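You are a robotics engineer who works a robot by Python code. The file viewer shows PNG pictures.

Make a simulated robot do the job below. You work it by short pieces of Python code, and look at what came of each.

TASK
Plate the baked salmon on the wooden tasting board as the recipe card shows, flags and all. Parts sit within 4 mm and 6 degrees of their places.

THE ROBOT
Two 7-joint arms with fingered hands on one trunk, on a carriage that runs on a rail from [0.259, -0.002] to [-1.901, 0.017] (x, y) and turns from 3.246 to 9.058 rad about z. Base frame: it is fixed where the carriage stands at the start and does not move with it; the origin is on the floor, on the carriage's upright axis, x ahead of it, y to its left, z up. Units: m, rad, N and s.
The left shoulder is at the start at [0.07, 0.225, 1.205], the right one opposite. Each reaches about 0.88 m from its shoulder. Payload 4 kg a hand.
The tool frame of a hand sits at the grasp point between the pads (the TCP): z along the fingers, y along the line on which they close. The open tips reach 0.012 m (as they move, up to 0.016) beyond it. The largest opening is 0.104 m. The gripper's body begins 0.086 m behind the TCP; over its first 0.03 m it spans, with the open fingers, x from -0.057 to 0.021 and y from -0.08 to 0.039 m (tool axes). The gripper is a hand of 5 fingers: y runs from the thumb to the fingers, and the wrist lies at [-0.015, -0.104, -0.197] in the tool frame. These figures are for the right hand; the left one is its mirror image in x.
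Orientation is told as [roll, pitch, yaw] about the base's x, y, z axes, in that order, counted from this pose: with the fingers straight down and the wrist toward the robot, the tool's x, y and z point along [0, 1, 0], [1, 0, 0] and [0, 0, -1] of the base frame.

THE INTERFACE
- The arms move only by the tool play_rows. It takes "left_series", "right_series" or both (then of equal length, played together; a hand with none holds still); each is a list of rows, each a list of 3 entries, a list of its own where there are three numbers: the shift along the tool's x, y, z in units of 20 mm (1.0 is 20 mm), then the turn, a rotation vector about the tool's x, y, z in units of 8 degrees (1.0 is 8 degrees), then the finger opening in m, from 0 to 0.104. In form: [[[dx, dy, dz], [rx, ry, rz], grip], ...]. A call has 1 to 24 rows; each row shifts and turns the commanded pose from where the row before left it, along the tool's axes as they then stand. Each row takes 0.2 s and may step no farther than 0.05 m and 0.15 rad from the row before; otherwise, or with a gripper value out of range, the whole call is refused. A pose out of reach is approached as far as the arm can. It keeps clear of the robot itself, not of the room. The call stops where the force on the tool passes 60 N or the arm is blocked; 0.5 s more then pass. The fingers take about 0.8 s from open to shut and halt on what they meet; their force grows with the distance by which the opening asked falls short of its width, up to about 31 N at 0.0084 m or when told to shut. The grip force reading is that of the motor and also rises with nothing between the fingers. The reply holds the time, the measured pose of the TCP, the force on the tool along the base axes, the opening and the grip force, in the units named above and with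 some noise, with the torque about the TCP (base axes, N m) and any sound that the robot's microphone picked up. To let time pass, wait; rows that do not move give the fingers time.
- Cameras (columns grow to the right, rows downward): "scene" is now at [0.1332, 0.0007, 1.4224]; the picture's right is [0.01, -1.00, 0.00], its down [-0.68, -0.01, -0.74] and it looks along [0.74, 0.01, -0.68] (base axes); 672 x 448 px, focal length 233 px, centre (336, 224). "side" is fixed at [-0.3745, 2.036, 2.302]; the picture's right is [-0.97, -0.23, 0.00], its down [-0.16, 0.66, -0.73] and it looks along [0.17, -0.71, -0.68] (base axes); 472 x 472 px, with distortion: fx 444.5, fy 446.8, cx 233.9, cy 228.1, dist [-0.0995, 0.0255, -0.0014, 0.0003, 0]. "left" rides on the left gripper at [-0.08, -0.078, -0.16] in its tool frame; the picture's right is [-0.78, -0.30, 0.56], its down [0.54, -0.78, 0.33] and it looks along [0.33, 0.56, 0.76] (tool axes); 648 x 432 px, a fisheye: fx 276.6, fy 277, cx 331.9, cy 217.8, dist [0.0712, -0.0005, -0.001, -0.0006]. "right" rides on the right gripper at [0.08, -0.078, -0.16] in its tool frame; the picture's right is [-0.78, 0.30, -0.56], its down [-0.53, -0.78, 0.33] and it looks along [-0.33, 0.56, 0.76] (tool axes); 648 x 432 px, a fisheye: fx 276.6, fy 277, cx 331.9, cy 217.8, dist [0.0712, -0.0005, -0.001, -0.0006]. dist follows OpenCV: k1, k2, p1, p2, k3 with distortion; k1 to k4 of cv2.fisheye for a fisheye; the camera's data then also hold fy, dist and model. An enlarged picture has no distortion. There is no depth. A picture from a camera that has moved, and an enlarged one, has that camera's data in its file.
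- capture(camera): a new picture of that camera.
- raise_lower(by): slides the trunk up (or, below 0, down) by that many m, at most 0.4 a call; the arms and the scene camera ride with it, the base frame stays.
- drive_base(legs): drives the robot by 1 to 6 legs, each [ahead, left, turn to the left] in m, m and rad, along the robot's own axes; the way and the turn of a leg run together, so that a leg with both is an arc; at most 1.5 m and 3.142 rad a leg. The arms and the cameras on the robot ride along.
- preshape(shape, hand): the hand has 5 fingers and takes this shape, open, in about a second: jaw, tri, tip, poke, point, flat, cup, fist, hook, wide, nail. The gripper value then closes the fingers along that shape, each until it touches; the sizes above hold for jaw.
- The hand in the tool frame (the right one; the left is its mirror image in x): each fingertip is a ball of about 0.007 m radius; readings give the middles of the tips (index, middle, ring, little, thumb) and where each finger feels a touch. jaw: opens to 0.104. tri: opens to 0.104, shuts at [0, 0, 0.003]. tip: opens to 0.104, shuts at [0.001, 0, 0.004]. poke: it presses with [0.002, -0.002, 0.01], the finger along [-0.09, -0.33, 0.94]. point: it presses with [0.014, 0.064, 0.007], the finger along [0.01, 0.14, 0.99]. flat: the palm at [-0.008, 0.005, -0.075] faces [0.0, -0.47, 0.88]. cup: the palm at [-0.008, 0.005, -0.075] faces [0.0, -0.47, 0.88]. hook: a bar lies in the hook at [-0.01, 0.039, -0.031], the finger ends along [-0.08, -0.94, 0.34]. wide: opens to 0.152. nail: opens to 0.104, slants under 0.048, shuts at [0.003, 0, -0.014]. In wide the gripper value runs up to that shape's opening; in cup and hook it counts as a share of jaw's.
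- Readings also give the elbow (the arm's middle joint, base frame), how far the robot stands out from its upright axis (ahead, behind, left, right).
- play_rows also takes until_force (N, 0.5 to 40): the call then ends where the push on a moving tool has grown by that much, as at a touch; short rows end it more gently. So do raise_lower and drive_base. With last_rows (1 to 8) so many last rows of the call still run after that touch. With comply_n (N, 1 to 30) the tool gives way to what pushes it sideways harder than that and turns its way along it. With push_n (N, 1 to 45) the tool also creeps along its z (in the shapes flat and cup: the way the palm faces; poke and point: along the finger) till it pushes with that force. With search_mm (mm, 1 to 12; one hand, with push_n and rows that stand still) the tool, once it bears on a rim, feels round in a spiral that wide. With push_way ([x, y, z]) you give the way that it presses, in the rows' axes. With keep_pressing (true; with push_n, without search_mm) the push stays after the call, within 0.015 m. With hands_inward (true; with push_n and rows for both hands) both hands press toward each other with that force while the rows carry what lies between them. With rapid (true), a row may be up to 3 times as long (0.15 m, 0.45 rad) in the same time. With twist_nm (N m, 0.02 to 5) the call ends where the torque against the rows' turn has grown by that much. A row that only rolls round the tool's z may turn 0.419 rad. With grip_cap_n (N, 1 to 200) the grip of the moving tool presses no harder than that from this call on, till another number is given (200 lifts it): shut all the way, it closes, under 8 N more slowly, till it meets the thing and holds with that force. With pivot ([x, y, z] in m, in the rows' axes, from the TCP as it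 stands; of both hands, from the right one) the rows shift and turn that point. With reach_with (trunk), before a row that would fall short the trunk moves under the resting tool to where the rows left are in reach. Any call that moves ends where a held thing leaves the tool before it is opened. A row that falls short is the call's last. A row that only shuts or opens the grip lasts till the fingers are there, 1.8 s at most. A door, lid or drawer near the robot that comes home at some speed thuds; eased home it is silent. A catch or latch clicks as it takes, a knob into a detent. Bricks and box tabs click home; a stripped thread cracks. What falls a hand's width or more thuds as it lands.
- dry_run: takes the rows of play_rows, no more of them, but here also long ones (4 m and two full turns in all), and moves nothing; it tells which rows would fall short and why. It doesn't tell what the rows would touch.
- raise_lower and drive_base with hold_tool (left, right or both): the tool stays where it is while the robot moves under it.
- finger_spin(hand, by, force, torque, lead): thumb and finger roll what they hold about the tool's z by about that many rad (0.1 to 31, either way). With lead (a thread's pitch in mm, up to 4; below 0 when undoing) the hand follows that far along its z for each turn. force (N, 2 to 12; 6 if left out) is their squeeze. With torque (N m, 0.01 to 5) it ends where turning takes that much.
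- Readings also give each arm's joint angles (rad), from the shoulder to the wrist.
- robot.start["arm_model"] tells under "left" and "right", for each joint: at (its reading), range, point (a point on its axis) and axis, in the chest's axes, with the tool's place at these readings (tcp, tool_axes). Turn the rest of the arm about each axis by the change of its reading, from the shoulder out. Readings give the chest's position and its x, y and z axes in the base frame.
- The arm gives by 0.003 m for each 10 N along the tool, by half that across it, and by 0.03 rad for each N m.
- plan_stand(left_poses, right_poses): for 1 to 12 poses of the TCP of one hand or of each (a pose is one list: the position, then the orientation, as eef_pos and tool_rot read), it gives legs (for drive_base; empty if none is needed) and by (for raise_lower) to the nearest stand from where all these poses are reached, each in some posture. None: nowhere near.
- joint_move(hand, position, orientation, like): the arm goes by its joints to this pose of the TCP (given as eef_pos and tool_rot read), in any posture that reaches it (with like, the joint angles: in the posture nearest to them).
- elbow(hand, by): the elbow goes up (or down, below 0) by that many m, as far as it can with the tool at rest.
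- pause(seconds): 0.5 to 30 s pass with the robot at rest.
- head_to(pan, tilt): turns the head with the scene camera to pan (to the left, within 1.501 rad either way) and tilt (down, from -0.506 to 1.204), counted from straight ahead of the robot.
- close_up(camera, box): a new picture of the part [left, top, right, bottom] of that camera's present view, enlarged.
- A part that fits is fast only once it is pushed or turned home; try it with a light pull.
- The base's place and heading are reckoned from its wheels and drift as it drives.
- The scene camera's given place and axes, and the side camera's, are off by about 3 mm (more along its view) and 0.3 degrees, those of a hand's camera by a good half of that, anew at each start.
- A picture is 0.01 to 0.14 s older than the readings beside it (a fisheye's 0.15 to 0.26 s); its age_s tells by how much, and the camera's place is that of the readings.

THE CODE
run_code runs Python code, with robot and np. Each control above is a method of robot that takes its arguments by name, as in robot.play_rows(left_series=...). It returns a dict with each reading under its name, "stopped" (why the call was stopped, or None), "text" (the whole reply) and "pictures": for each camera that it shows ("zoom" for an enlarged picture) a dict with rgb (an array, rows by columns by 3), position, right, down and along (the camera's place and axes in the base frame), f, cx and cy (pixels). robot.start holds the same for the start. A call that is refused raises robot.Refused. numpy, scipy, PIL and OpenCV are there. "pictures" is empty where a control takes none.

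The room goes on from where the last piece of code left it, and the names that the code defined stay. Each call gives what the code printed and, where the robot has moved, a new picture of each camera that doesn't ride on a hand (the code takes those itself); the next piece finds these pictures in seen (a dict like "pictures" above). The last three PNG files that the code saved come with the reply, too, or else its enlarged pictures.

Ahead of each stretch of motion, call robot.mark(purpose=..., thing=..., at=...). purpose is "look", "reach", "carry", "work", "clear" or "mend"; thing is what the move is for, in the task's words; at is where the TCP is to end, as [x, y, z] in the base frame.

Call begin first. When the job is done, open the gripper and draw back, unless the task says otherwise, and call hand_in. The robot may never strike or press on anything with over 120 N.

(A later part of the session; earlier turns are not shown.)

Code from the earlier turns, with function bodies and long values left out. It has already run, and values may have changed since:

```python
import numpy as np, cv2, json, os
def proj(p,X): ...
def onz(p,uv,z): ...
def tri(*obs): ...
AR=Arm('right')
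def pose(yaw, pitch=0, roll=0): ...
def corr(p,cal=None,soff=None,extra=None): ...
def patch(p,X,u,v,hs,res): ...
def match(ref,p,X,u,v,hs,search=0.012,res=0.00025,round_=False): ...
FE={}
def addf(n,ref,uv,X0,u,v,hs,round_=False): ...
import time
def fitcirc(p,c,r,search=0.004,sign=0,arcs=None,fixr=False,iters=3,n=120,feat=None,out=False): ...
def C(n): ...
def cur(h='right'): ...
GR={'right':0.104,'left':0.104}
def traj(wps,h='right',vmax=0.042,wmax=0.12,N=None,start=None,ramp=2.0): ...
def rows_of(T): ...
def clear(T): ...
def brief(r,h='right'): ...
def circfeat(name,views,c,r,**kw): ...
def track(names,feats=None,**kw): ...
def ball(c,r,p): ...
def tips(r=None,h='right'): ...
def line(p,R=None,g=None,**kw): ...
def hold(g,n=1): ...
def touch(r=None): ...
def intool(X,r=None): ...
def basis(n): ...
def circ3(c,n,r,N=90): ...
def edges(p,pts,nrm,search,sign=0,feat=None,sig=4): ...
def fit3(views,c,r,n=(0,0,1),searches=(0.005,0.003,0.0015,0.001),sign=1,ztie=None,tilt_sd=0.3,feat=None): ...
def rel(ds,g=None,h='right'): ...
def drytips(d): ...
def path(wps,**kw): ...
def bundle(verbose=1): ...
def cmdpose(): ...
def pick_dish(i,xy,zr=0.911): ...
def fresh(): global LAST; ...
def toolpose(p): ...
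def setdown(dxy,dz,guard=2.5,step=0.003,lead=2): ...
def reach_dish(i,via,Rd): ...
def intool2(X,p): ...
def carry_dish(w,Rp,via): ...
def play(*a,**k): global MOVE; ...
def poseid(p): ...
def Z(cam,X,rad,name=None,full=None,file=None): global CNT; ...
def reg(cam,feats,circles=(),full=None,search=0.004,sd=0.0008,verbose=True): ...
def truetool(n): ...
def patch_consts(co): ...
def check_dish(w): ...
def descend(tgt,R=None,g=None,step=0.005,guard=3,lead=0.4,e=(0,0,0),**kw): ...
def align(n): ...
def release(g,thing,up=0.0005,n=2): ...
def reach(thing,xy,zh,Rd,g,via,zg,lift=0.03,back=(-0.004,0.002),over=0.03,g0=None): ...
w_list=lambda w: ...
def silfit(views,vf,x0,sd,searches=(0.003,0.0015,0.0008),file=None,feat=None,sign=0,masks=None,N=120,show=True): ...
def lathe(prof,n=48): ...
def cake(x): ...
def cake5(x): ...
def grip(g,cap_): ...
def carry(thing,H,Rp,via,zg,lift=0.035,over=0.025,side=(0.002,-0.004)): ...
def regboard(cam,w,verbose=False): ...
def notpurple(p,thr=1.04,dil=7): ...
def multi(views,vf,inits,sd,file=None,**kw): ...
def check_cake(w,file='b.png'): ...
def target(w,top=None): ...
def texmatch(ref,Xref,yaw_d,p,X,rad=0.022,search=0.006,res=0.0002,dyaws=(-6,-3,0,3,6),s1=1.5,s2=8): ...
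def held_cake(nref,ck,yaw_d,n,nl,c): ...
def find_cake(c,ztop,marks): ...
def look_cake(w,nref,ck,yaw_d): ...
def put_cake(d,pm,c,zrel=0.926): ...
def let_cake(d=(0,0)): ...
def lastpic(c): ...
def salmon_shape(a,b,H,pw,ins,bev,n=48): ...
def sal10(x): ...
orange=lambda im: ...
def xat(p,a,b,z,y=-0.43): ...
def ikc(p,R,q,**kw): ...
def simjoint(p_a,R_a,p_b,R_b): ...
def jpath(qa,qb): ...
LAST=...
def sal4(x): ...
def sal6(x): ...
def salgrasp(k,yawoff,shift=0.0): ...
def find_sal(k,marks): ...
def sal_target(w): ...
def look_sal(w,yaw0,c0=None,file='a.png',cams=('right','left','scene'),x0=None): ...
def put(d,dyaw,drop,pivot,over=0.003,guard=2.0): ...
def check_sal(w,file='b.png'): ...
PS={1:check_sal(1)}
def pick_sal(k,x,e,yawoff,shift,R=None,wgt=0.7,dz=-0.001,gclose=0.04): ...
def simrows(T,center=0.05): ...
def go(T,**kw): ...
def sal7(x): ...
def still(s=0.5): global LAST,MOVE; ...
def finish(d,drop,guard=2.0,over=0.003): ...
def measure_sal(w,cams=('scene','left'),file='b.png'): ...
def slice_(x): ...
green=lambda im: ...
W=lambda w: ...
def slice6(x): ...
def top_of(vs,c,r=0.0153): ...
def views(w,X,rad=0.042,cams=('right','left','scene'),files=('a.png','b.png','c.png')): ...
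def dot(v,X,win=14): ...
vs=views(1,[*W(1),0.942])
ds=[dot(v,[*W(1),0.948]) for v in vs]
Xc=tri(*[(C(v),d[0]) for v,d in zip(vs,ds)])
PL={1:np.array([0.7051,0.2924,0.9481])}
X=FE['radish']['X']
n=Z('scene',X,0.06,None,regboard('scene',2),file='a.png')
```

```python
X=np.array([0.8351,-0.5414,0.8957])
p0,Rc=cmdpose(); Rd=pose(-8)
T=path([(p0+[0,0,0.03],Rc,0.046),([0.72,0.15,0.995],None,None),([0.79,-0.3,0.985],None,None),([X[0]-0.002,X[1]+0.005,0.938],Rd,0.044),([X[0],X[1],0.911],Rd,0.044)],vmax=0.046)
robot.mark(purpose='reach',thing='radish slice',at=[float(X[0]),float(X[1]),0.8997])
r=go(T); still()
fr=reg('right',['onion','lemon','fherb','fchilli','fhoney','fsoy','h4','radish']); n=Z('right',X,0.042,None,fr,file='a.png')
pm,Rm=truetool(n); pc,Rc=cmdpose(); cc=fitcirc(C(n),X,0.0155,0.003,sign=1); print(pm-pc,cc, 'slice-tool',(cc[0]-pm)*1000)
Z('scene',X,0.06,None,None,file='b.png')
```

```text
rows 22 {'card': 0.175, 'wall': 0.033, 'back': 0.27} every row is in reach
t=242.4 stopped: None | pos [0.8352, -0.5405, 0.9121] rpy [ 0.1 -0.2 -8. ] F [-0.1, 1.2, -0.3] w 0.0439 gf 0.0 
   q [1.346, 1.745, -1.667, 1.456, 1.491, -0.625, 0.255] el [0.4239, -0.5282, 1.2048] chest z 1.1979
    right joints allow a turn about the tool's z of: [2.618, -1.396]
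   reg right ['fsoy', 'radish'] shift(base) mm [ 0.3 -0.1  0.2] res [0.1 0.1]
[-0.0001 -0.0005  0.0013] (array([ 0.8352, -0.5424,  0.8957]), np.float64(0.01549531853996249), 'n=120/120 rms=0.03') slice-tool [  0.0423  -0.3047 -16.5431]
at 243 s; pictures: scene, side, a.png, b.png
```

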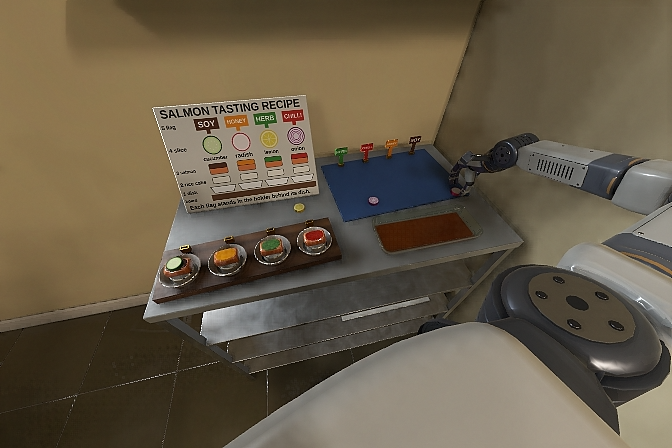

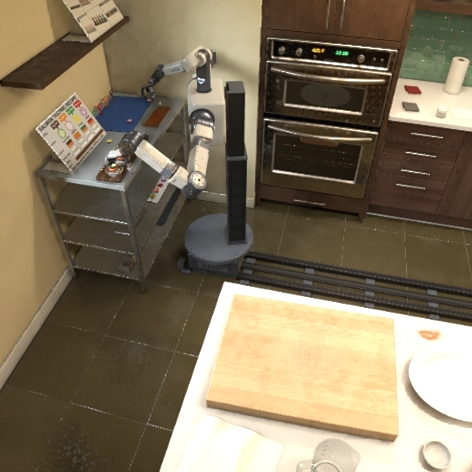

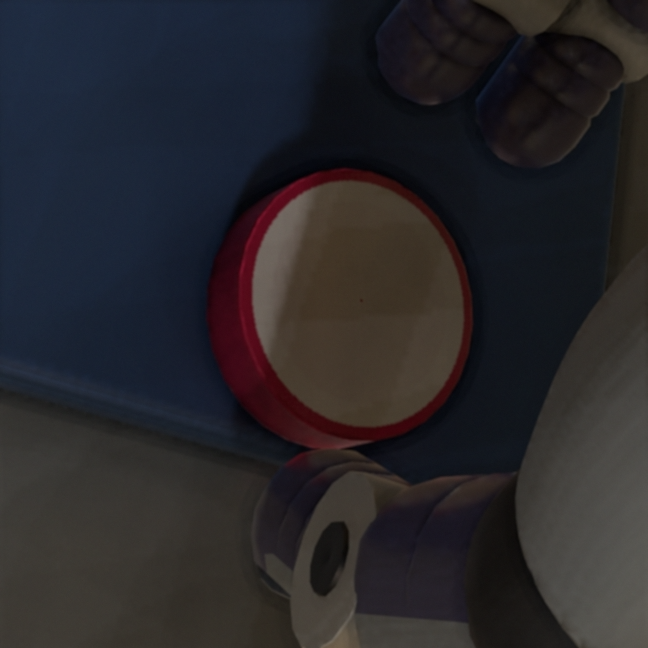

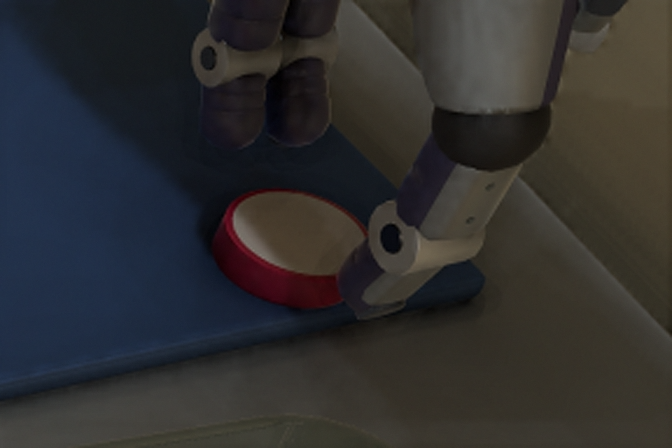

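```python
def pick_slice(d,drop,g=0.04):
    a=drop-0.003; rows=rel([[d[0],d[1],-a*0.4],[0,0,-a*0.35],[0,0,-a*0.25]]+[[0,0,-0.0013]]*4,g)
    r=play(rows,until_force=2); touch(); print('cmd',cmdpose()[0]); return r
r=pick_slice([0,-0.0004],0.0123)
```

```text
t=244.9 stopped: stopped in row 7 (right hand): the force on the tool changed by as much as was asked; the commanded pose now lies on the row's line, as far along as the tool got | pos [0.8348, -0.5425, 0.9] rpy [ 0.  -0.2 -8. ] F [0.4, 0.4, -0.2] w 0.0398 gf 0.0 
   q [1.326, 1.735, -1.689, 1.443, 1.496, -0.585, 0.258] el [0.4272, -0.5246, 1.2046] chest z 1.1978
    right joints allow a turn about the tool's z of: [2.618, 0.0] / stopped in row 7 (right hand): the force on the tool changed by as much as was asked; the commanded pose now lies on the row's line, as far along as the tool got
   tips [0.0091, 0.0269, 0.0039] [-0.009, 0.0271, 0.0041] [-0.0007, -0.0277, 0.0028] {}
cmd [ 0.8355 -0.5421  0.9   ]
at 245 s; pictures: scene, side
```

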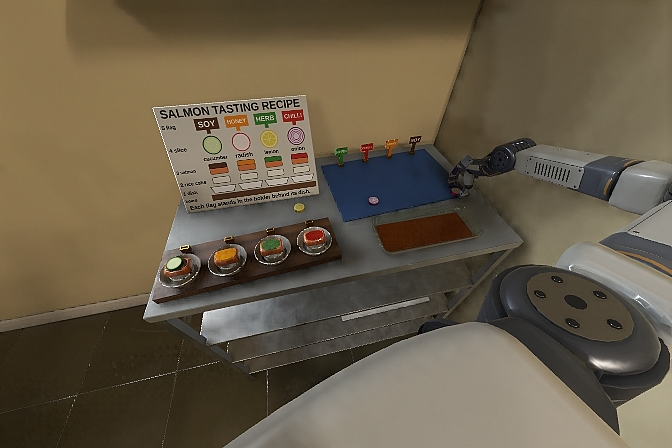

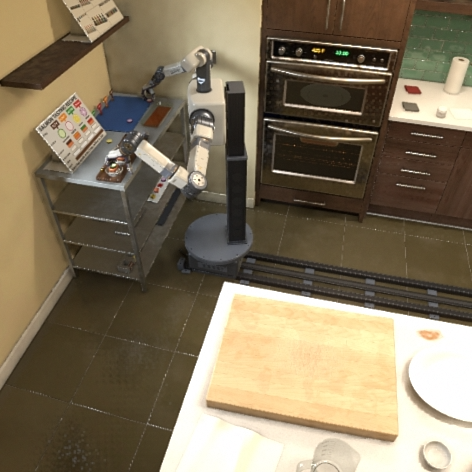

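```python
r=play(hold(0.024,1),grip_cap_n=6,push_n=1.5); touch(); print(cmdpose()[0]); time.sleep(0.4)
n=Z('right',X,0.04,None,None,file='a.png'); Z('scene',X,0.05,None,None,file='b.png')
```

```text
t=246.4 stopped: None | pos [0.835, -0.5425, 0.8997] rpy [ 0.1 -0.3 -8. ] F [0.2, -0.6, 2.3] w 0.0299 gf 6.2 
   q [1.326, 1.733, -1.689, 1.442, 1.496, -0.581, 0.258] el [0.4257, -0.5275, 1.2065] chest z 1.1979
    right_touch: [[0.0082, 0.0187, 0.0078], [-0.0055, 0.0165, 0.0027], -, -, [0.0005, -0.0156, 0.0029]] / right joints allow a turn about the tool's z of: [2.618, 0.0]
   tips [0.0086, 0.0218, 0.0033] [-0.0092, 0.0204, 0.0035] [-0.0001, -0.0215, 0.0035] {'right_touch': [[0.0082, 0.0187, 0.0078], [-0.0055, 0.0165, 0.0027], None, None, [0.0005, -0.0156, 0.0029]]}
[ 0.8351 -0.5419  0.899 ]
at 246 s; pictures: scene, side, a.png, b.png
```

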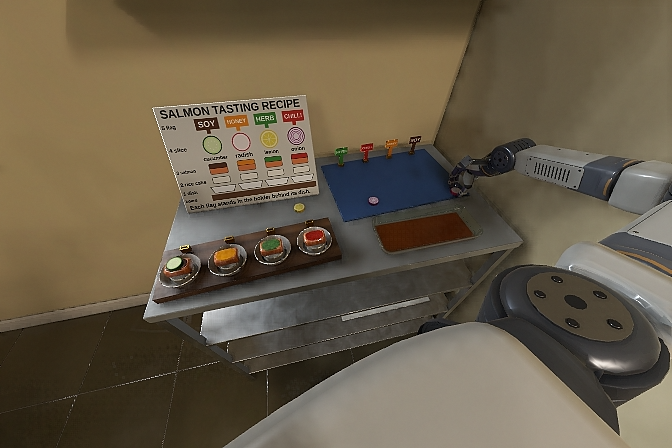

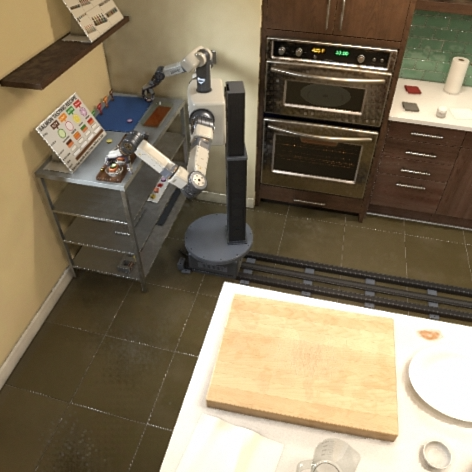

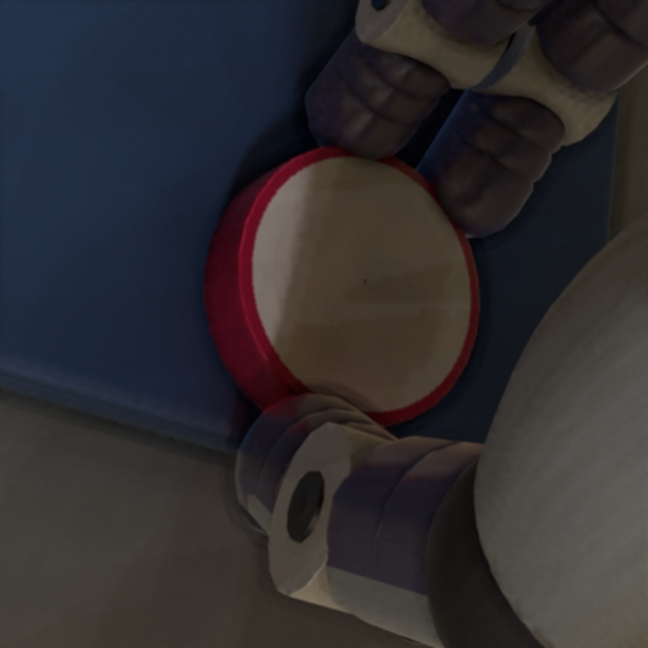

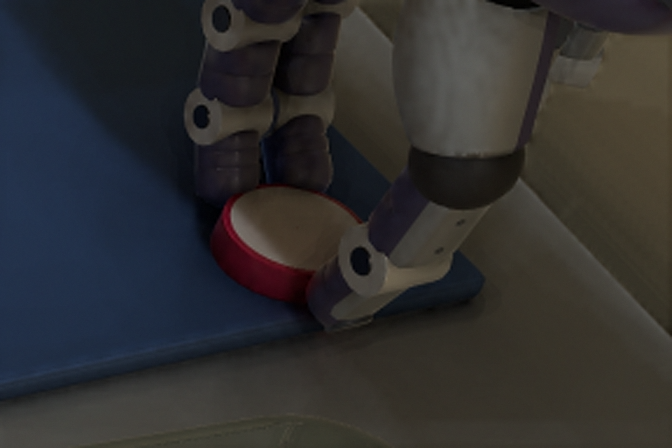

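```python
FE['radish']['gone']=True
def carry_slice(thing,w,via,vmax=0.046):
    p0,Rc=cmdpose(); H=np.r_[W(w),0.958]; p1=p0+[0,0,0.003]
    T=traj([(p0+[0,0,0.035],Rc,None)]+[(v,None,None) for v in via]+[(H+[0,-0.008,0.02],pose(3),None),(H,pose(3),None)],start=(p1,Rc),vmax=vmax)
    T=(np.vstack([p0,T[0]]),np.concatenate([[Rc],T[1]]),np.r_[T[2][0],T[2]])
    robot.mark(purpose='carry',thing=thing,at=[float(H[0]),float(H[1]),0.9515])
    r=go(T); touch(); still(); return r
def meas_slice(w,z,r=0.0155,sign=1,c0=None):
    c0=np.r_[W(w),z] if c0 is None else c0
    vs=views(w,[*c0[:2],z-0.008])
    c,nn,inf=fit3([(C(v),None) for v in vs],c0,r,searches=(0.003,0.002,0.001,0.0007),sign=sign)
    ds=[dot(v,c,8) for v in vs]; good=[(C(v),d[0]) for v,d in zip(vs,ds) if d[1]<-4]
    Xd=tri(*good) if len(good)>1 else None
    print('circle',c,nn,inf,'\n dot',Xd,[round(d[1]) for d in ds],'\n trim',(W(w)-c[:2])*1000,'off well',(c[:2]-FE['w%d'%w]['X'][:2])*1000,'off salmon',(c[:2]-PS[w][:2])*1000); return c,nn,vs
r=carry_slice('radish slice',2,[[0.80,-0.40,0.975],[0.735,-0.1,0.99],[0.714,0.11,0.988]])
c,nn,vs=meas_slice(2,0.9545)
```

```text
rows 21 {'card': 0.2, 'wall': 0.032, 'back': 0.275} every row is in reach
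t=251.1 stopped: None | pos [0.7093, 0.1833, 0.9562] rpy [-0.1  0.2  2.8] F [-0.7, 0.4, -1.1] w 0.0293 gf 5.9 
   q [1.422, 0.236, -1.541, 1.81, 0.801, -1.758, 1.772] el [0.6867, -0.1463, 1.1458] chest z 1.1964
    right_touch: [[0.0073, 0.017, 0.0042], [-0.0056, 0.0161, 0.0023], -, -, [0.0013, -0.0153, 0.0035]] / right joints allow a turn about the tool's z of: [1.571, -4.189]
   tips [0.0086, 0.0218, 0.0033] [-0.0092, 0.0203, 0.0037] [-0.0002, -0.021, 0.0032] {'right_touch': [[0.0073, 0.017, 0.0042], [-0.0056, 0.0161, 0.0023], None, None, [0.0013, -0.0153, 0.0035]]}
circle [0.7117 0.1855 0.9533] [ 0.0192 -0.002   0.9998] inliers [115, 95, 69] of [119, 100, 73], tilt 1.1 deg 
 dot (array([0.7117, 0.1855, 0.9533]), [0.00016405199294809814, 5.48603387796847e-05, 0.00012296293200671581]) [-22, -22, -12] 
 trim [-1.1189 -2.8082] off well [1.3911 2.2116] off salmon [0.8466 3.4048]
at 252 s; pictures: scene, side, a.png, b.png, c.png
```

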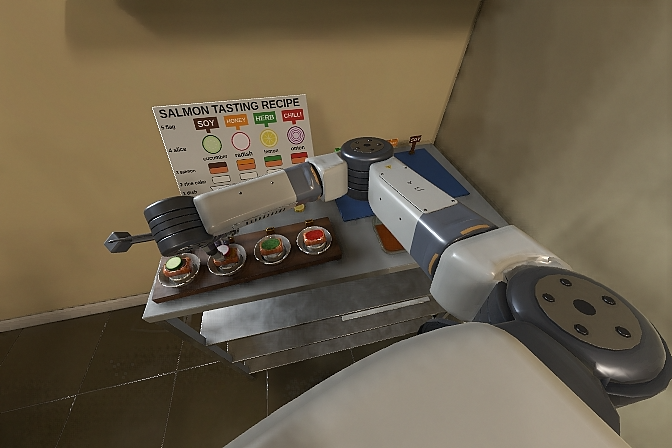

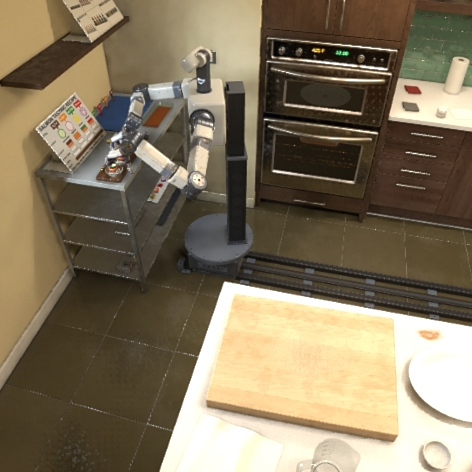

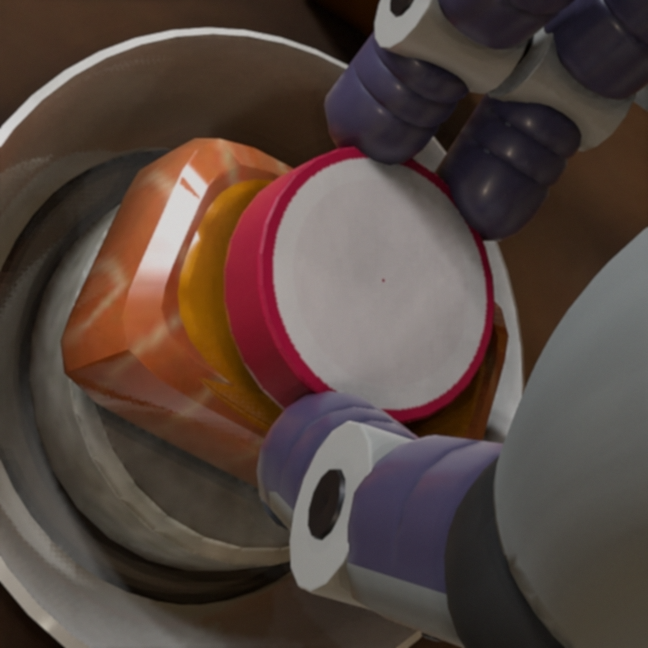

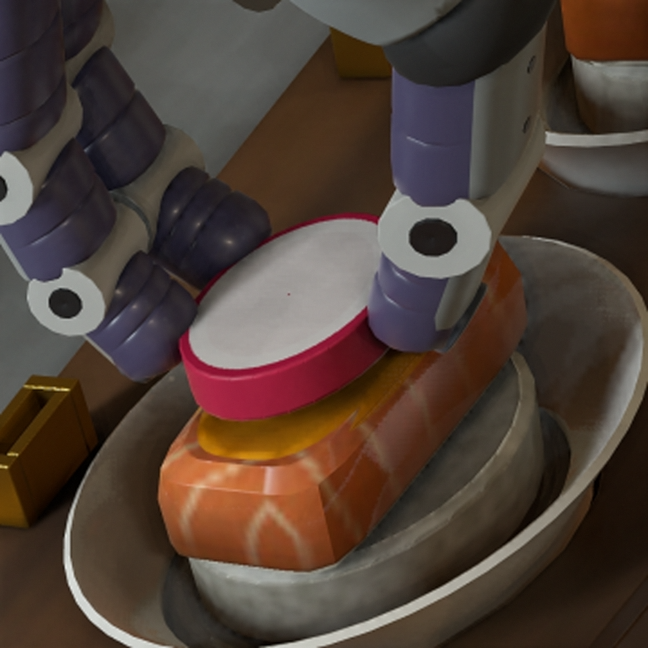

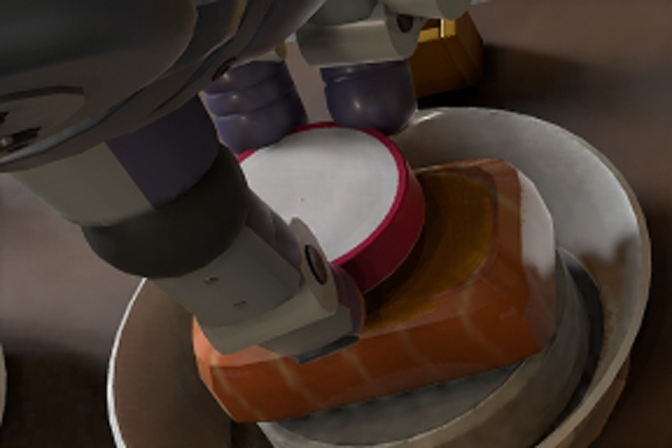

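```python
r=put(0.85*(W(2)-c[:2]),0,c[2]-0.948,cmdpose()[0],over=0.003,guard=1.5); still(); print(cmdpose()[0],LAST['right_mean force'])
c,nn,vs=meas_slice(2,0.948)
```

```text
t=253.5 stopped: stopped in row 6 (right hand): the force on the tool changed by as much as was asked; the commanded pose now lies on the row's line, as far along as the tool got | pos [0.7094, 0.1803, 0.9513] rpy [0.1 0.1 2.8] F [0.1, 0.9, 0.2] w 0.0293 gf 6.1 
   q [1.412, 0.248, -1.546, 1.82, 0.787, -1.752, 1.775] el [0.6897, -0.15, 1.1429] chest z 1.1964
    right_touch: [[0.0073, 0.0173, 0.004], [-0.0055, 0.0153, 0.0025], -, -, [0.0007, -0.0145, 0.0031]] / right joints allow a turn about the tool's z of: [1.571, -4.189] / stopped in row 6 (right hand): the force on the tool changed by as much as was asked; the commanded pose now lies on the row's line, as far along as the tool got
   tips [0.0086, 0.0218, 0.0033] [-0.0092, 0.0203, 0.0037] [-0.0002, -0.021, 0.0032] {'right_touch': [[0.0073, 0.0173, 0.004], [-0.0055, 0.0153, 0.0025], None, None, [0.0007, -0.0145, 0.0031]]}
[0.7099 0.18   0.9516] [0.0, 0.38, 0.43]
circle [0.7118 0.1817 0.9482] [0.0103 0.0018 0.9999] inliers [113, 96, 67] of [118, 101, 72], tilt 0.6 deg 
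 dot (array([0.7118, 0.1817, 0.9481]), [0.00013621660855363515, 0.00011155405777586262, 9.722416565325373e-05]) [-25, -23, -19] 
 trim [-1.2056  0.9467] off well [ 1.4778 -1.5433] off salmon [ 0.9334 -0.3501]
at 254 s; pictures: scene, side, a.png, b.png, c.png
```

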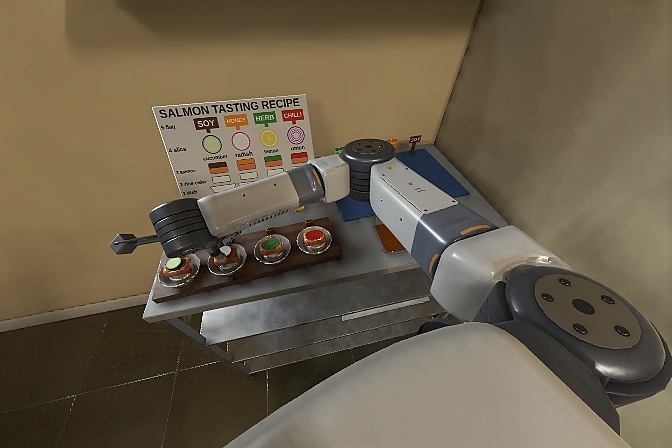

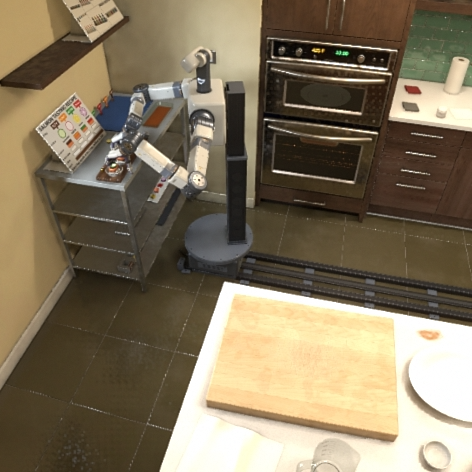

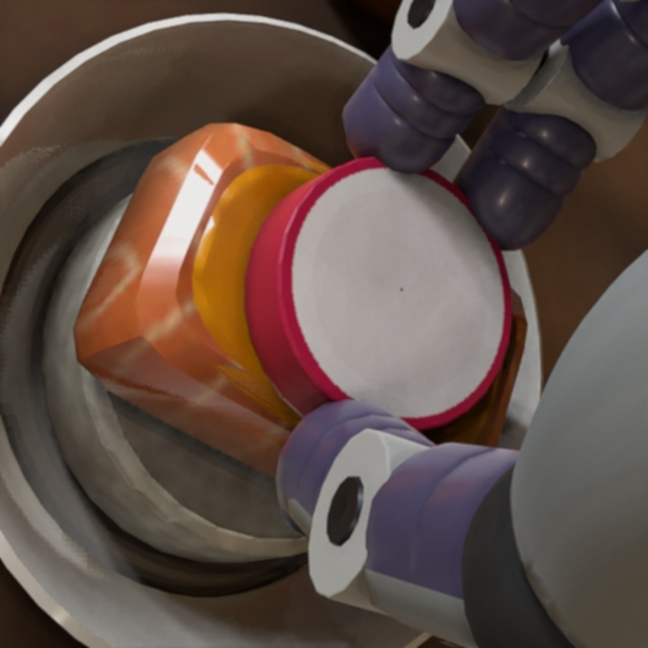

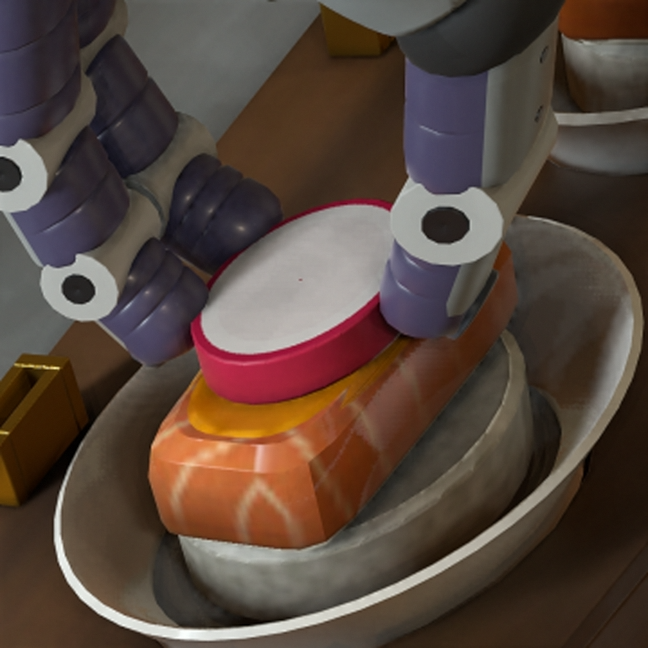

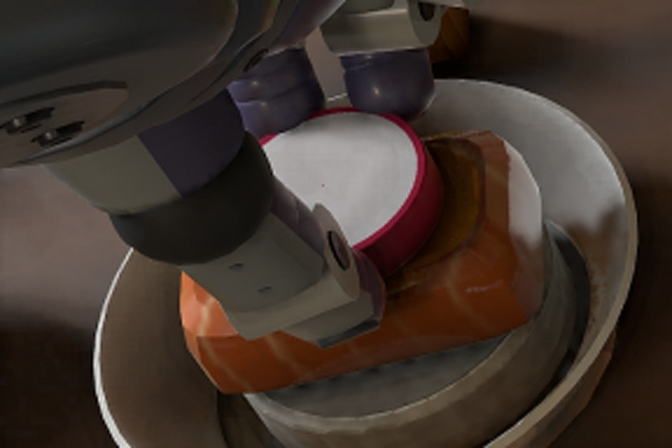

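```python
r=play(rel([[-0.0008,0.0006,0.0002]])+hold(GR['right'],1))
release(0.044,'radish slice'); still()
c,nn,vs=meas_slice(2,0.948); PL[2]=c
```

```text
t=254.6 stopped: None | pos [0.7091, 0.1811, 0.9511] rpy [0.1 0.1 2.8] F [-1.0, 0.1, -0.2] w 0.0292 gf 6.1 
   q [1.412, 0.246, -1.546, 1.822, 0.789, -1.754, 1.777] el [0.6897, -0.15, 1.1429] chest z 1.1964
    right_touch: [[0.0065, 0.0175, 0.0037], [-0.0064, 0.0155, 0.004], -, -, [0.0008, -0.0155, 0.0033]] / right joints allow a turn about the tool's z of: [1.571, -4.363]
t=256.2 stopped: None | pos [0.7084, 0.1787, 0.9522] rpy [0.1 0.1 2.8] F [0.8, 0.5, 0.3] w 0.0435 gf 0.0 
   q [1.412, 0.248, -1.546, 1.826, 0.789, -1.756, 1.777] el [0.6897, -0.15, 1.1429] chest z 1.1964
    right joints allow a turn about the tool's z of: [1.571, -4.363]
   tips [0.0086, 0.0291, 0.0041] [-0.0083, 0.0291, 0.0045] [0.0002, -0.0306, 0.0035] {}
circle [0.7105 0.182  0.9482] [ 0.0005 -0.001   1.    ] inliers [120, 120, 74] of [120, 120, 75], tilt 0.1 deg 
 dot (array([0.7104, 0.1821, 0.9482]), [0.0001653126257002446, 0.00013921384619113632, 0.00010692881525919216]) [-23, -25, -24] 
 trim [0.0636 0.6885] off well [ 0.2086 -1.2851] off salmon [-0.3359 -0.092 ]
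at 257 s; pictures: scene, side, a.png, b.png, c.png
```

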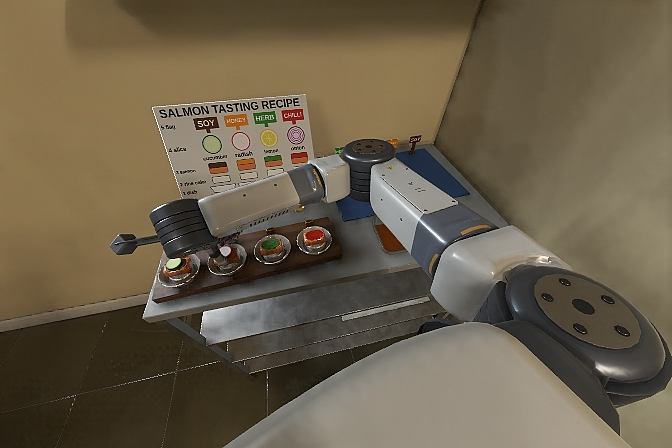

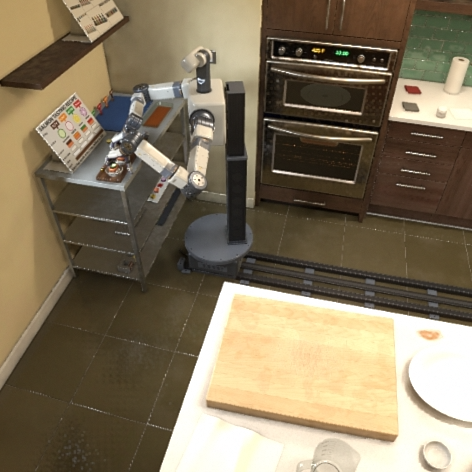

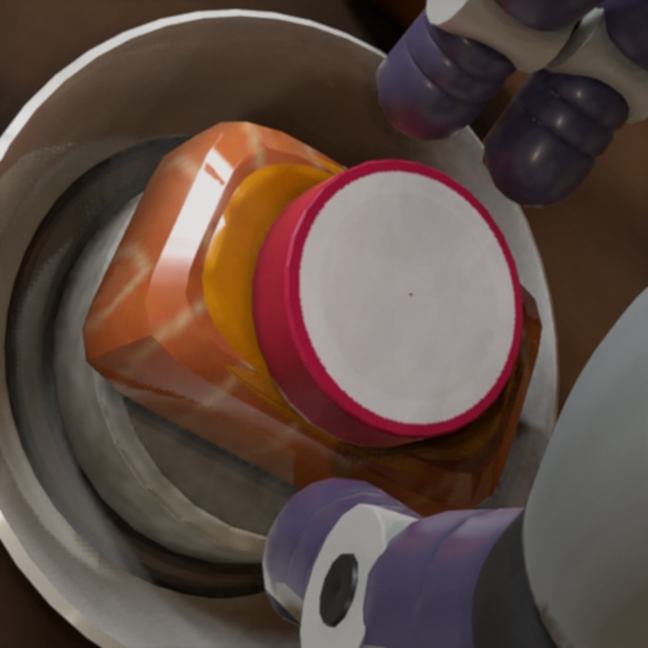

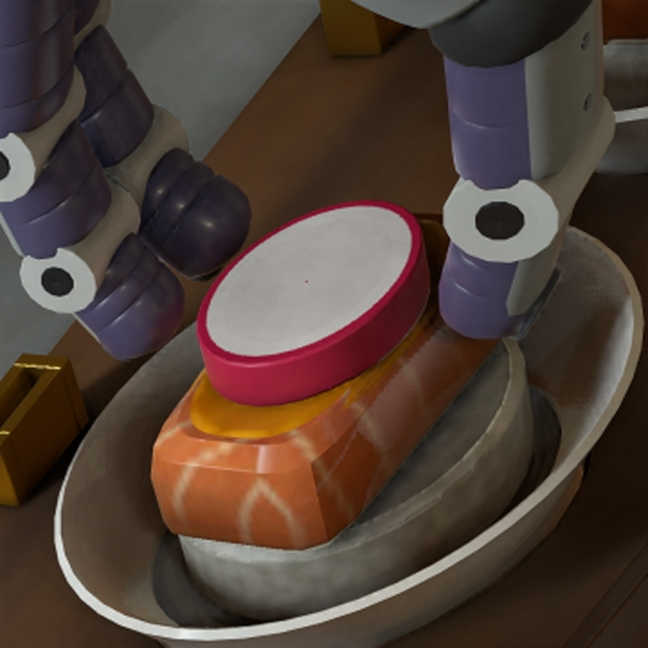

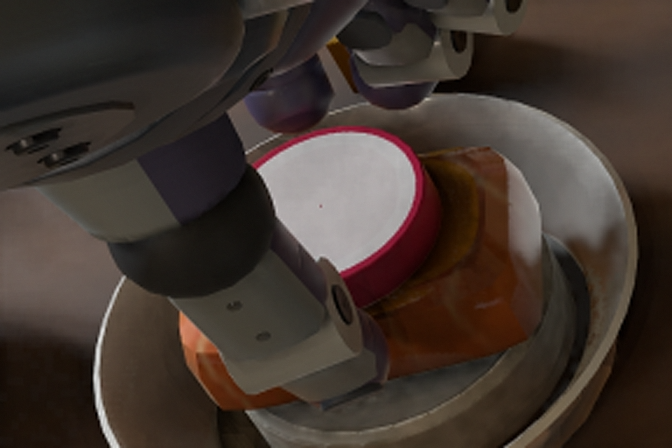

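```python
X=FE['lemon']['X'].copy(); print(X)
r=reach('lemon slice',X[:2],0.903,pose(3),0.044,[[0.75,0.135,0.988],[0.84,0.03,0.975]],0.8915,lift=0.03,back=(-0.005,0.004),over=0.03)
still()
fr=reg('right',['h3','h4','c_cuc','c_rice','c_lem','c_rad','c_oni','lemon'],[('pd3',.046,dict(sign=1))]); n=Z('right',X,0.042,None,fr,file='a.png')
pm,Rm=truetool(n); pc,Rc=cmdpose(); 
nl=Z('left',X,0.06,None,regboard('left',3),file='b.png'); ns=Z('scene',X,0.06,None,regboard('scene',3),file='c.png')
d=dot(n,X); Xd=onz(C(n),d[0],X[2]); print(d,Xd,pm-pc,'slice-tool',(Xd-pm)*1000, clear(path([([X[0],X[1],0.891],pose(3),0.044)])))
```

```text
[ 0.8834 -0.0137  0.8878]
rows 10 {'card': 0.022, 'wall': 0.556, 'back': 0.219} every row is in reach
t=259.1 stopped: None | pos [0.8833, -0.0134, 0.9029] rpy [0.1 0.1 2.8] F [-0.5, 0.4, 0.1] w 0.0435 gf 0.1 
   q [1.321, 0.777, -1.538, 1.696, 0.745, -1.257, 1.34] el [0.6614, -0.3276, 1.141] chest z 1.2021
    right joints allow a turn about the tool's z of: [2.443, -2.618]
   reg right ['h3', 'c_oni', 'lemon'] shift(base) mm [-0.6  1.6  0.2] res [0.2 0.3 0.2]
((np.int64(385), np.int64(313)), -7.57891845703125) [ 0.8843 -0.0152  0.8878] [ 0.      0.0011 -0.0006] slice-tool [  1.0715  -2.7172 -14.8559] {'card': 0.016, 'wall': 0.556, 'back': 0.219}
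at 260 s; pictures: scene, side, a.png, b.png, c.png
```

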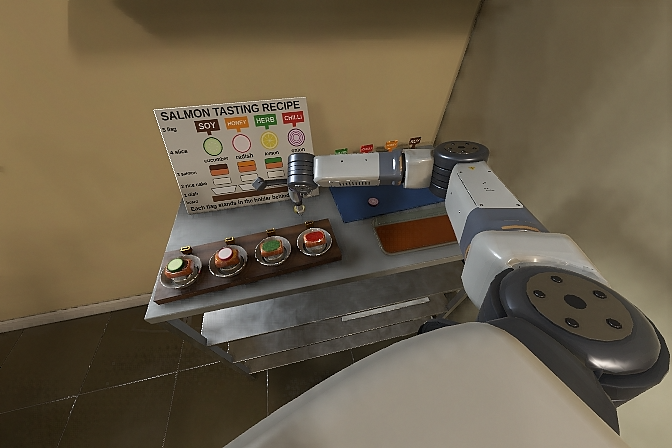

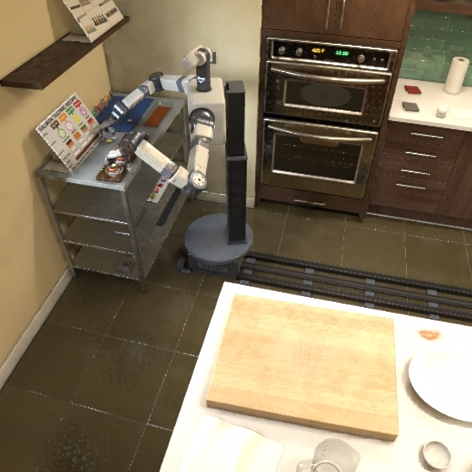

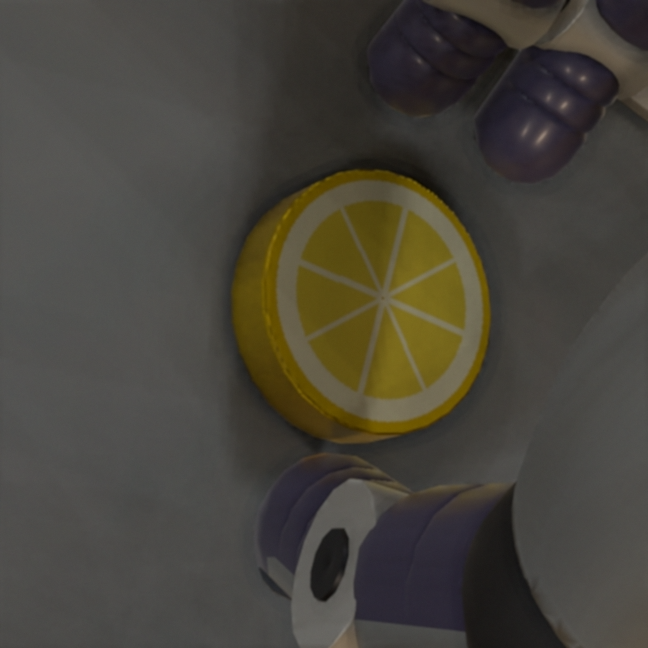

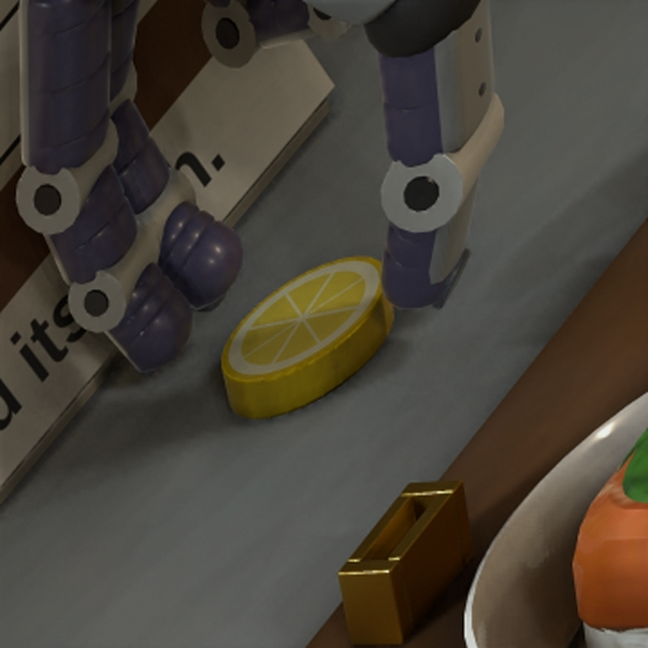

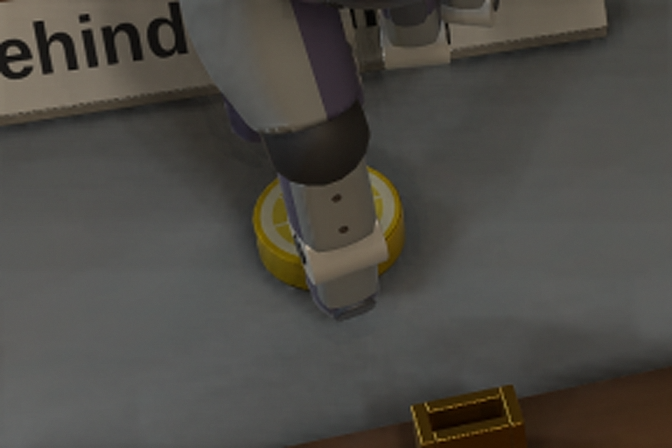

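```python
Xd=onz(C(n),(383,297),X[2]); print(Xd,tri((C(n),(383,297)),(C(nl),(303,316))),(Xd-pm)*1000)
dd=0.5*(Xd-pm)[:2]+0.5*(Xd-pc)[:2]; print(dd)
r=pick_slice(dd,0.0118)
assert r['stopped'] and cmdpose()[0][2]<0.8932
r=play(hold(0.024,1),grip_cap_n=6,push_n=1.5); touch(); print(cmdpose()[0]); time.sleep(0.4)
n=Z('right',X,0.04,None,None,file='a.png'); Z('left',X,0.05,None,None,file='b.png')
```

```text
[ 0.886  -0.0141  0.8878] (array([ 0.8859, -0.0141,  0.888 ]), [5.071066785628388e-05, 5.071066785597464e-05]) [  2.7795  -1.5958 -14.8559]
[ 0.0028 -0.001 ]
t=261.5 stopped: stopped in row 7 (right hand): the force on the tool changed by as much as was asked; the commanded pose now lies on the row's line, as far along as the tool got | pos [0.8857, -0.0146, 0.8923] rpy [0.1 0.2 2.8] F [-0.3, -0.5, 0.0] w 0.0412 gf 0.0 
   q [1.302, 0.773, -1.539, 1.677, 0.731, -1.236, 1.339] el [0.6599, -0.3283, 1.1352] chest z 1.202
    right joints allow a turn about the tool's z of: [2.269, -2.618] / stopped in row 7 (right hand): the force on the tool changed by as much as was asked; the commanded pose now lies on the row's line, as far along as the tool got
   tips [0.0092, 0.0268, 0.0043] [-0.0079, 0.0269, 0.0035] [-0.001, -0.0282, 0.0028] {}
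cmd [ 0.8863 -0.0146  0.892 ]
t=263.1 stopped: None | pos [0.8859, -0.0145, 0.8924] rpy [0.1 0.2 2.8] F [0.8, 0.2, 2.4] w 0.0287 gf 6.1 
   q [1.302, 0.773, -1.538, 1.676, 0.731, -1.234, 1.339] el [0.6599, -0.3283, 1.1352] chest z 1.2021
    right_touch: [[0.0072, 0.0171, 0.0033], [-0.0067, 0.0157, 0.0035], -, -, [0.0002, -0.0188, 0.0064]] / right joints allow a turn about the tool's z of: [2.269, -2.618]
   tips [0.0071, 0.0213, 0.0041] [-0.0089, 0.0204, 0.0043] [0.0007, -0.0223, 0.0034] {'right_touch': [[0.0072, 0.0171, 0.0033], [-0.0067, 0.0157, 0.0035], None, None, [0.0002, -0.0188, 0.0064]]}
[ 0.8867 -0.0142  0.8913]
at 263 s; pictures: scene, side, a.png, b.png
```

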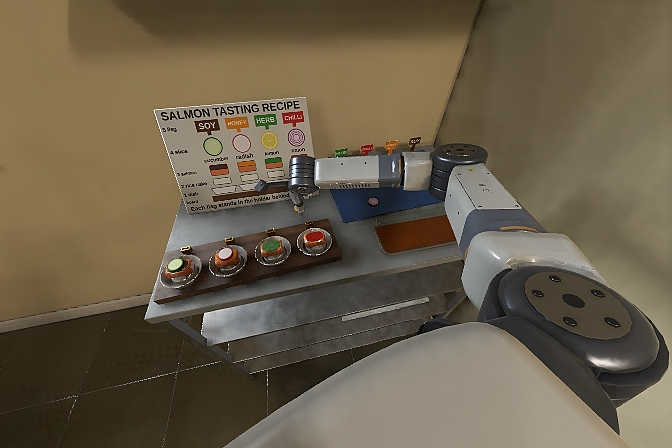

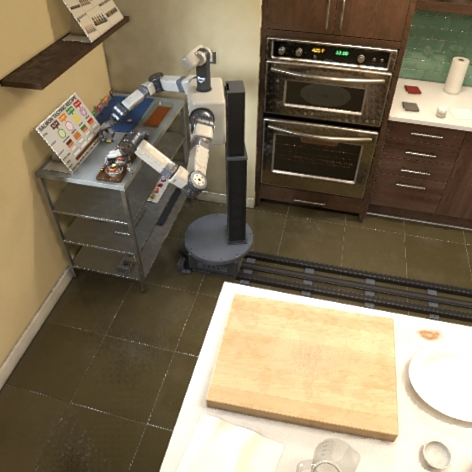

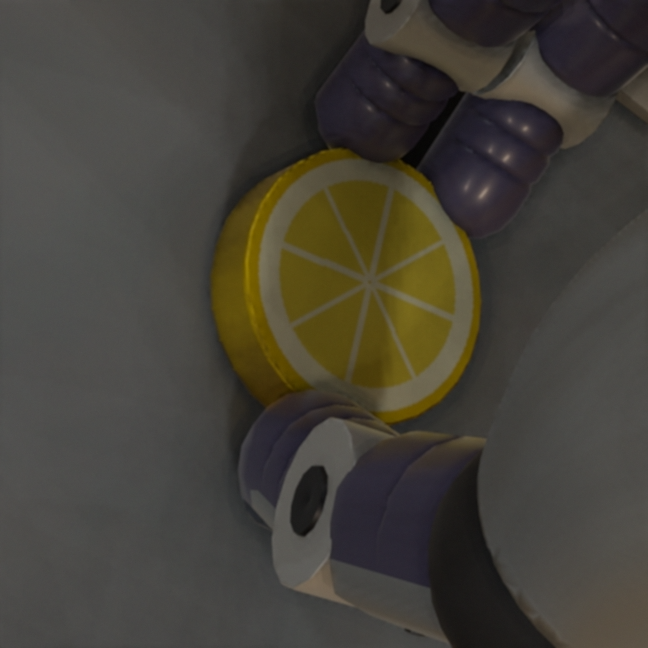

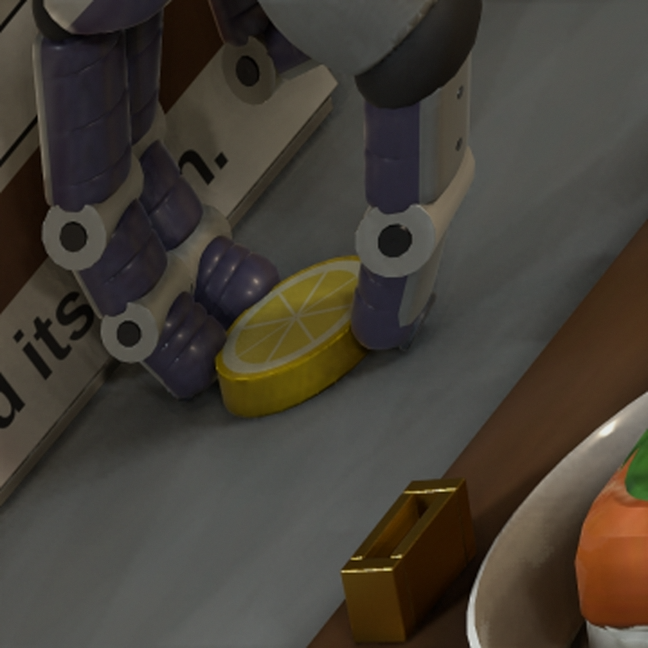

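```python
FE['lemon']['gone']=True
r=carry_slice('lemon slice',3,[[0.85,0.003,0.972],[0.77,0.045,0.987]],vmax=0.04)
def meas2(w,z,r,sign,feat=None,c0=None,searches=(0.003,0.002,0.001,0.0007)):
    c0=np.r_[W(w),z] if c0 is None else c0
    vs=views(w,[*c0[:2],z-0.008])
    c,nn,inf=fit3([(C(v),None) for v in vs],c0,r,searches=searches,sign=sign,feat=feat)
    print('circle',c,nn,inf,[np.round(proj(C(v),c)[0]) for v in vs],'\n trim',(W(w)-c[:2])*1000,'off well',(c[:2]-FE['w%d'%w]['X'][:2])*1000,'off salmon',(c[:2]-PS[w][:2])*1000); return c,nn,vs
blue=lambda im:np.log(im[...,2]+15)
c,nn,vs=meas2(3,0.9545,0.0155,1,None,c0=np.r_[W(3)+[0.001,0.001],0.9545])
```

```text
rows 10 {'card': 0.018, 'wall': 0.555, 'back': 0.222} every row is in reach
t=265.5 stopped: None | pos [0.7151, 0.0718, 0.957] rpy [-0.1  0.1  2.8] F [1.1, 0.1, 0.2] w 0.0291 gf 6.4 
   q [1.381, 0.569, -1.531, 2.112, 0.768, -1.738, 1.745] el [0.6846, -0.2579, 1.1495] chest z 1.2023
    right_touch: [[0.0059, 0.0157, 0.0034], [-0.007, 0.0163, 0.0042], -, -, [0.0001, -0.016, 0.0023]] / right joints allow a turn about the tool's z of: [1.396, -4.363]
   tips [0.0085, 0.0207, 0.0047] [-0.0089, 0.0204, 0.0043] [0.0007, -0.0223, 0.0034] {'right_touch': [[0.0059, 0.0157, 0.0034], [-0.007, 0.0163, 0.0042], None, None, [0.0001, -0.016, 0.0023]]}
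circle [0.7168 0.0735 0.9533] [0.0111 0.0004 0.9999] inliers [115, 89, 49] of [119, 109, 49], tilt 0.6 deg [array([402., 300.]), array([313., 282.]), array([323., 207.])] 
 trim [-1.2795 -0.1684] off well [1.3442 0.3924] off salmon [ 1.2147 -0.0556]
at 266 s; pictures: scene, side, a.png, b.png, c.png
```

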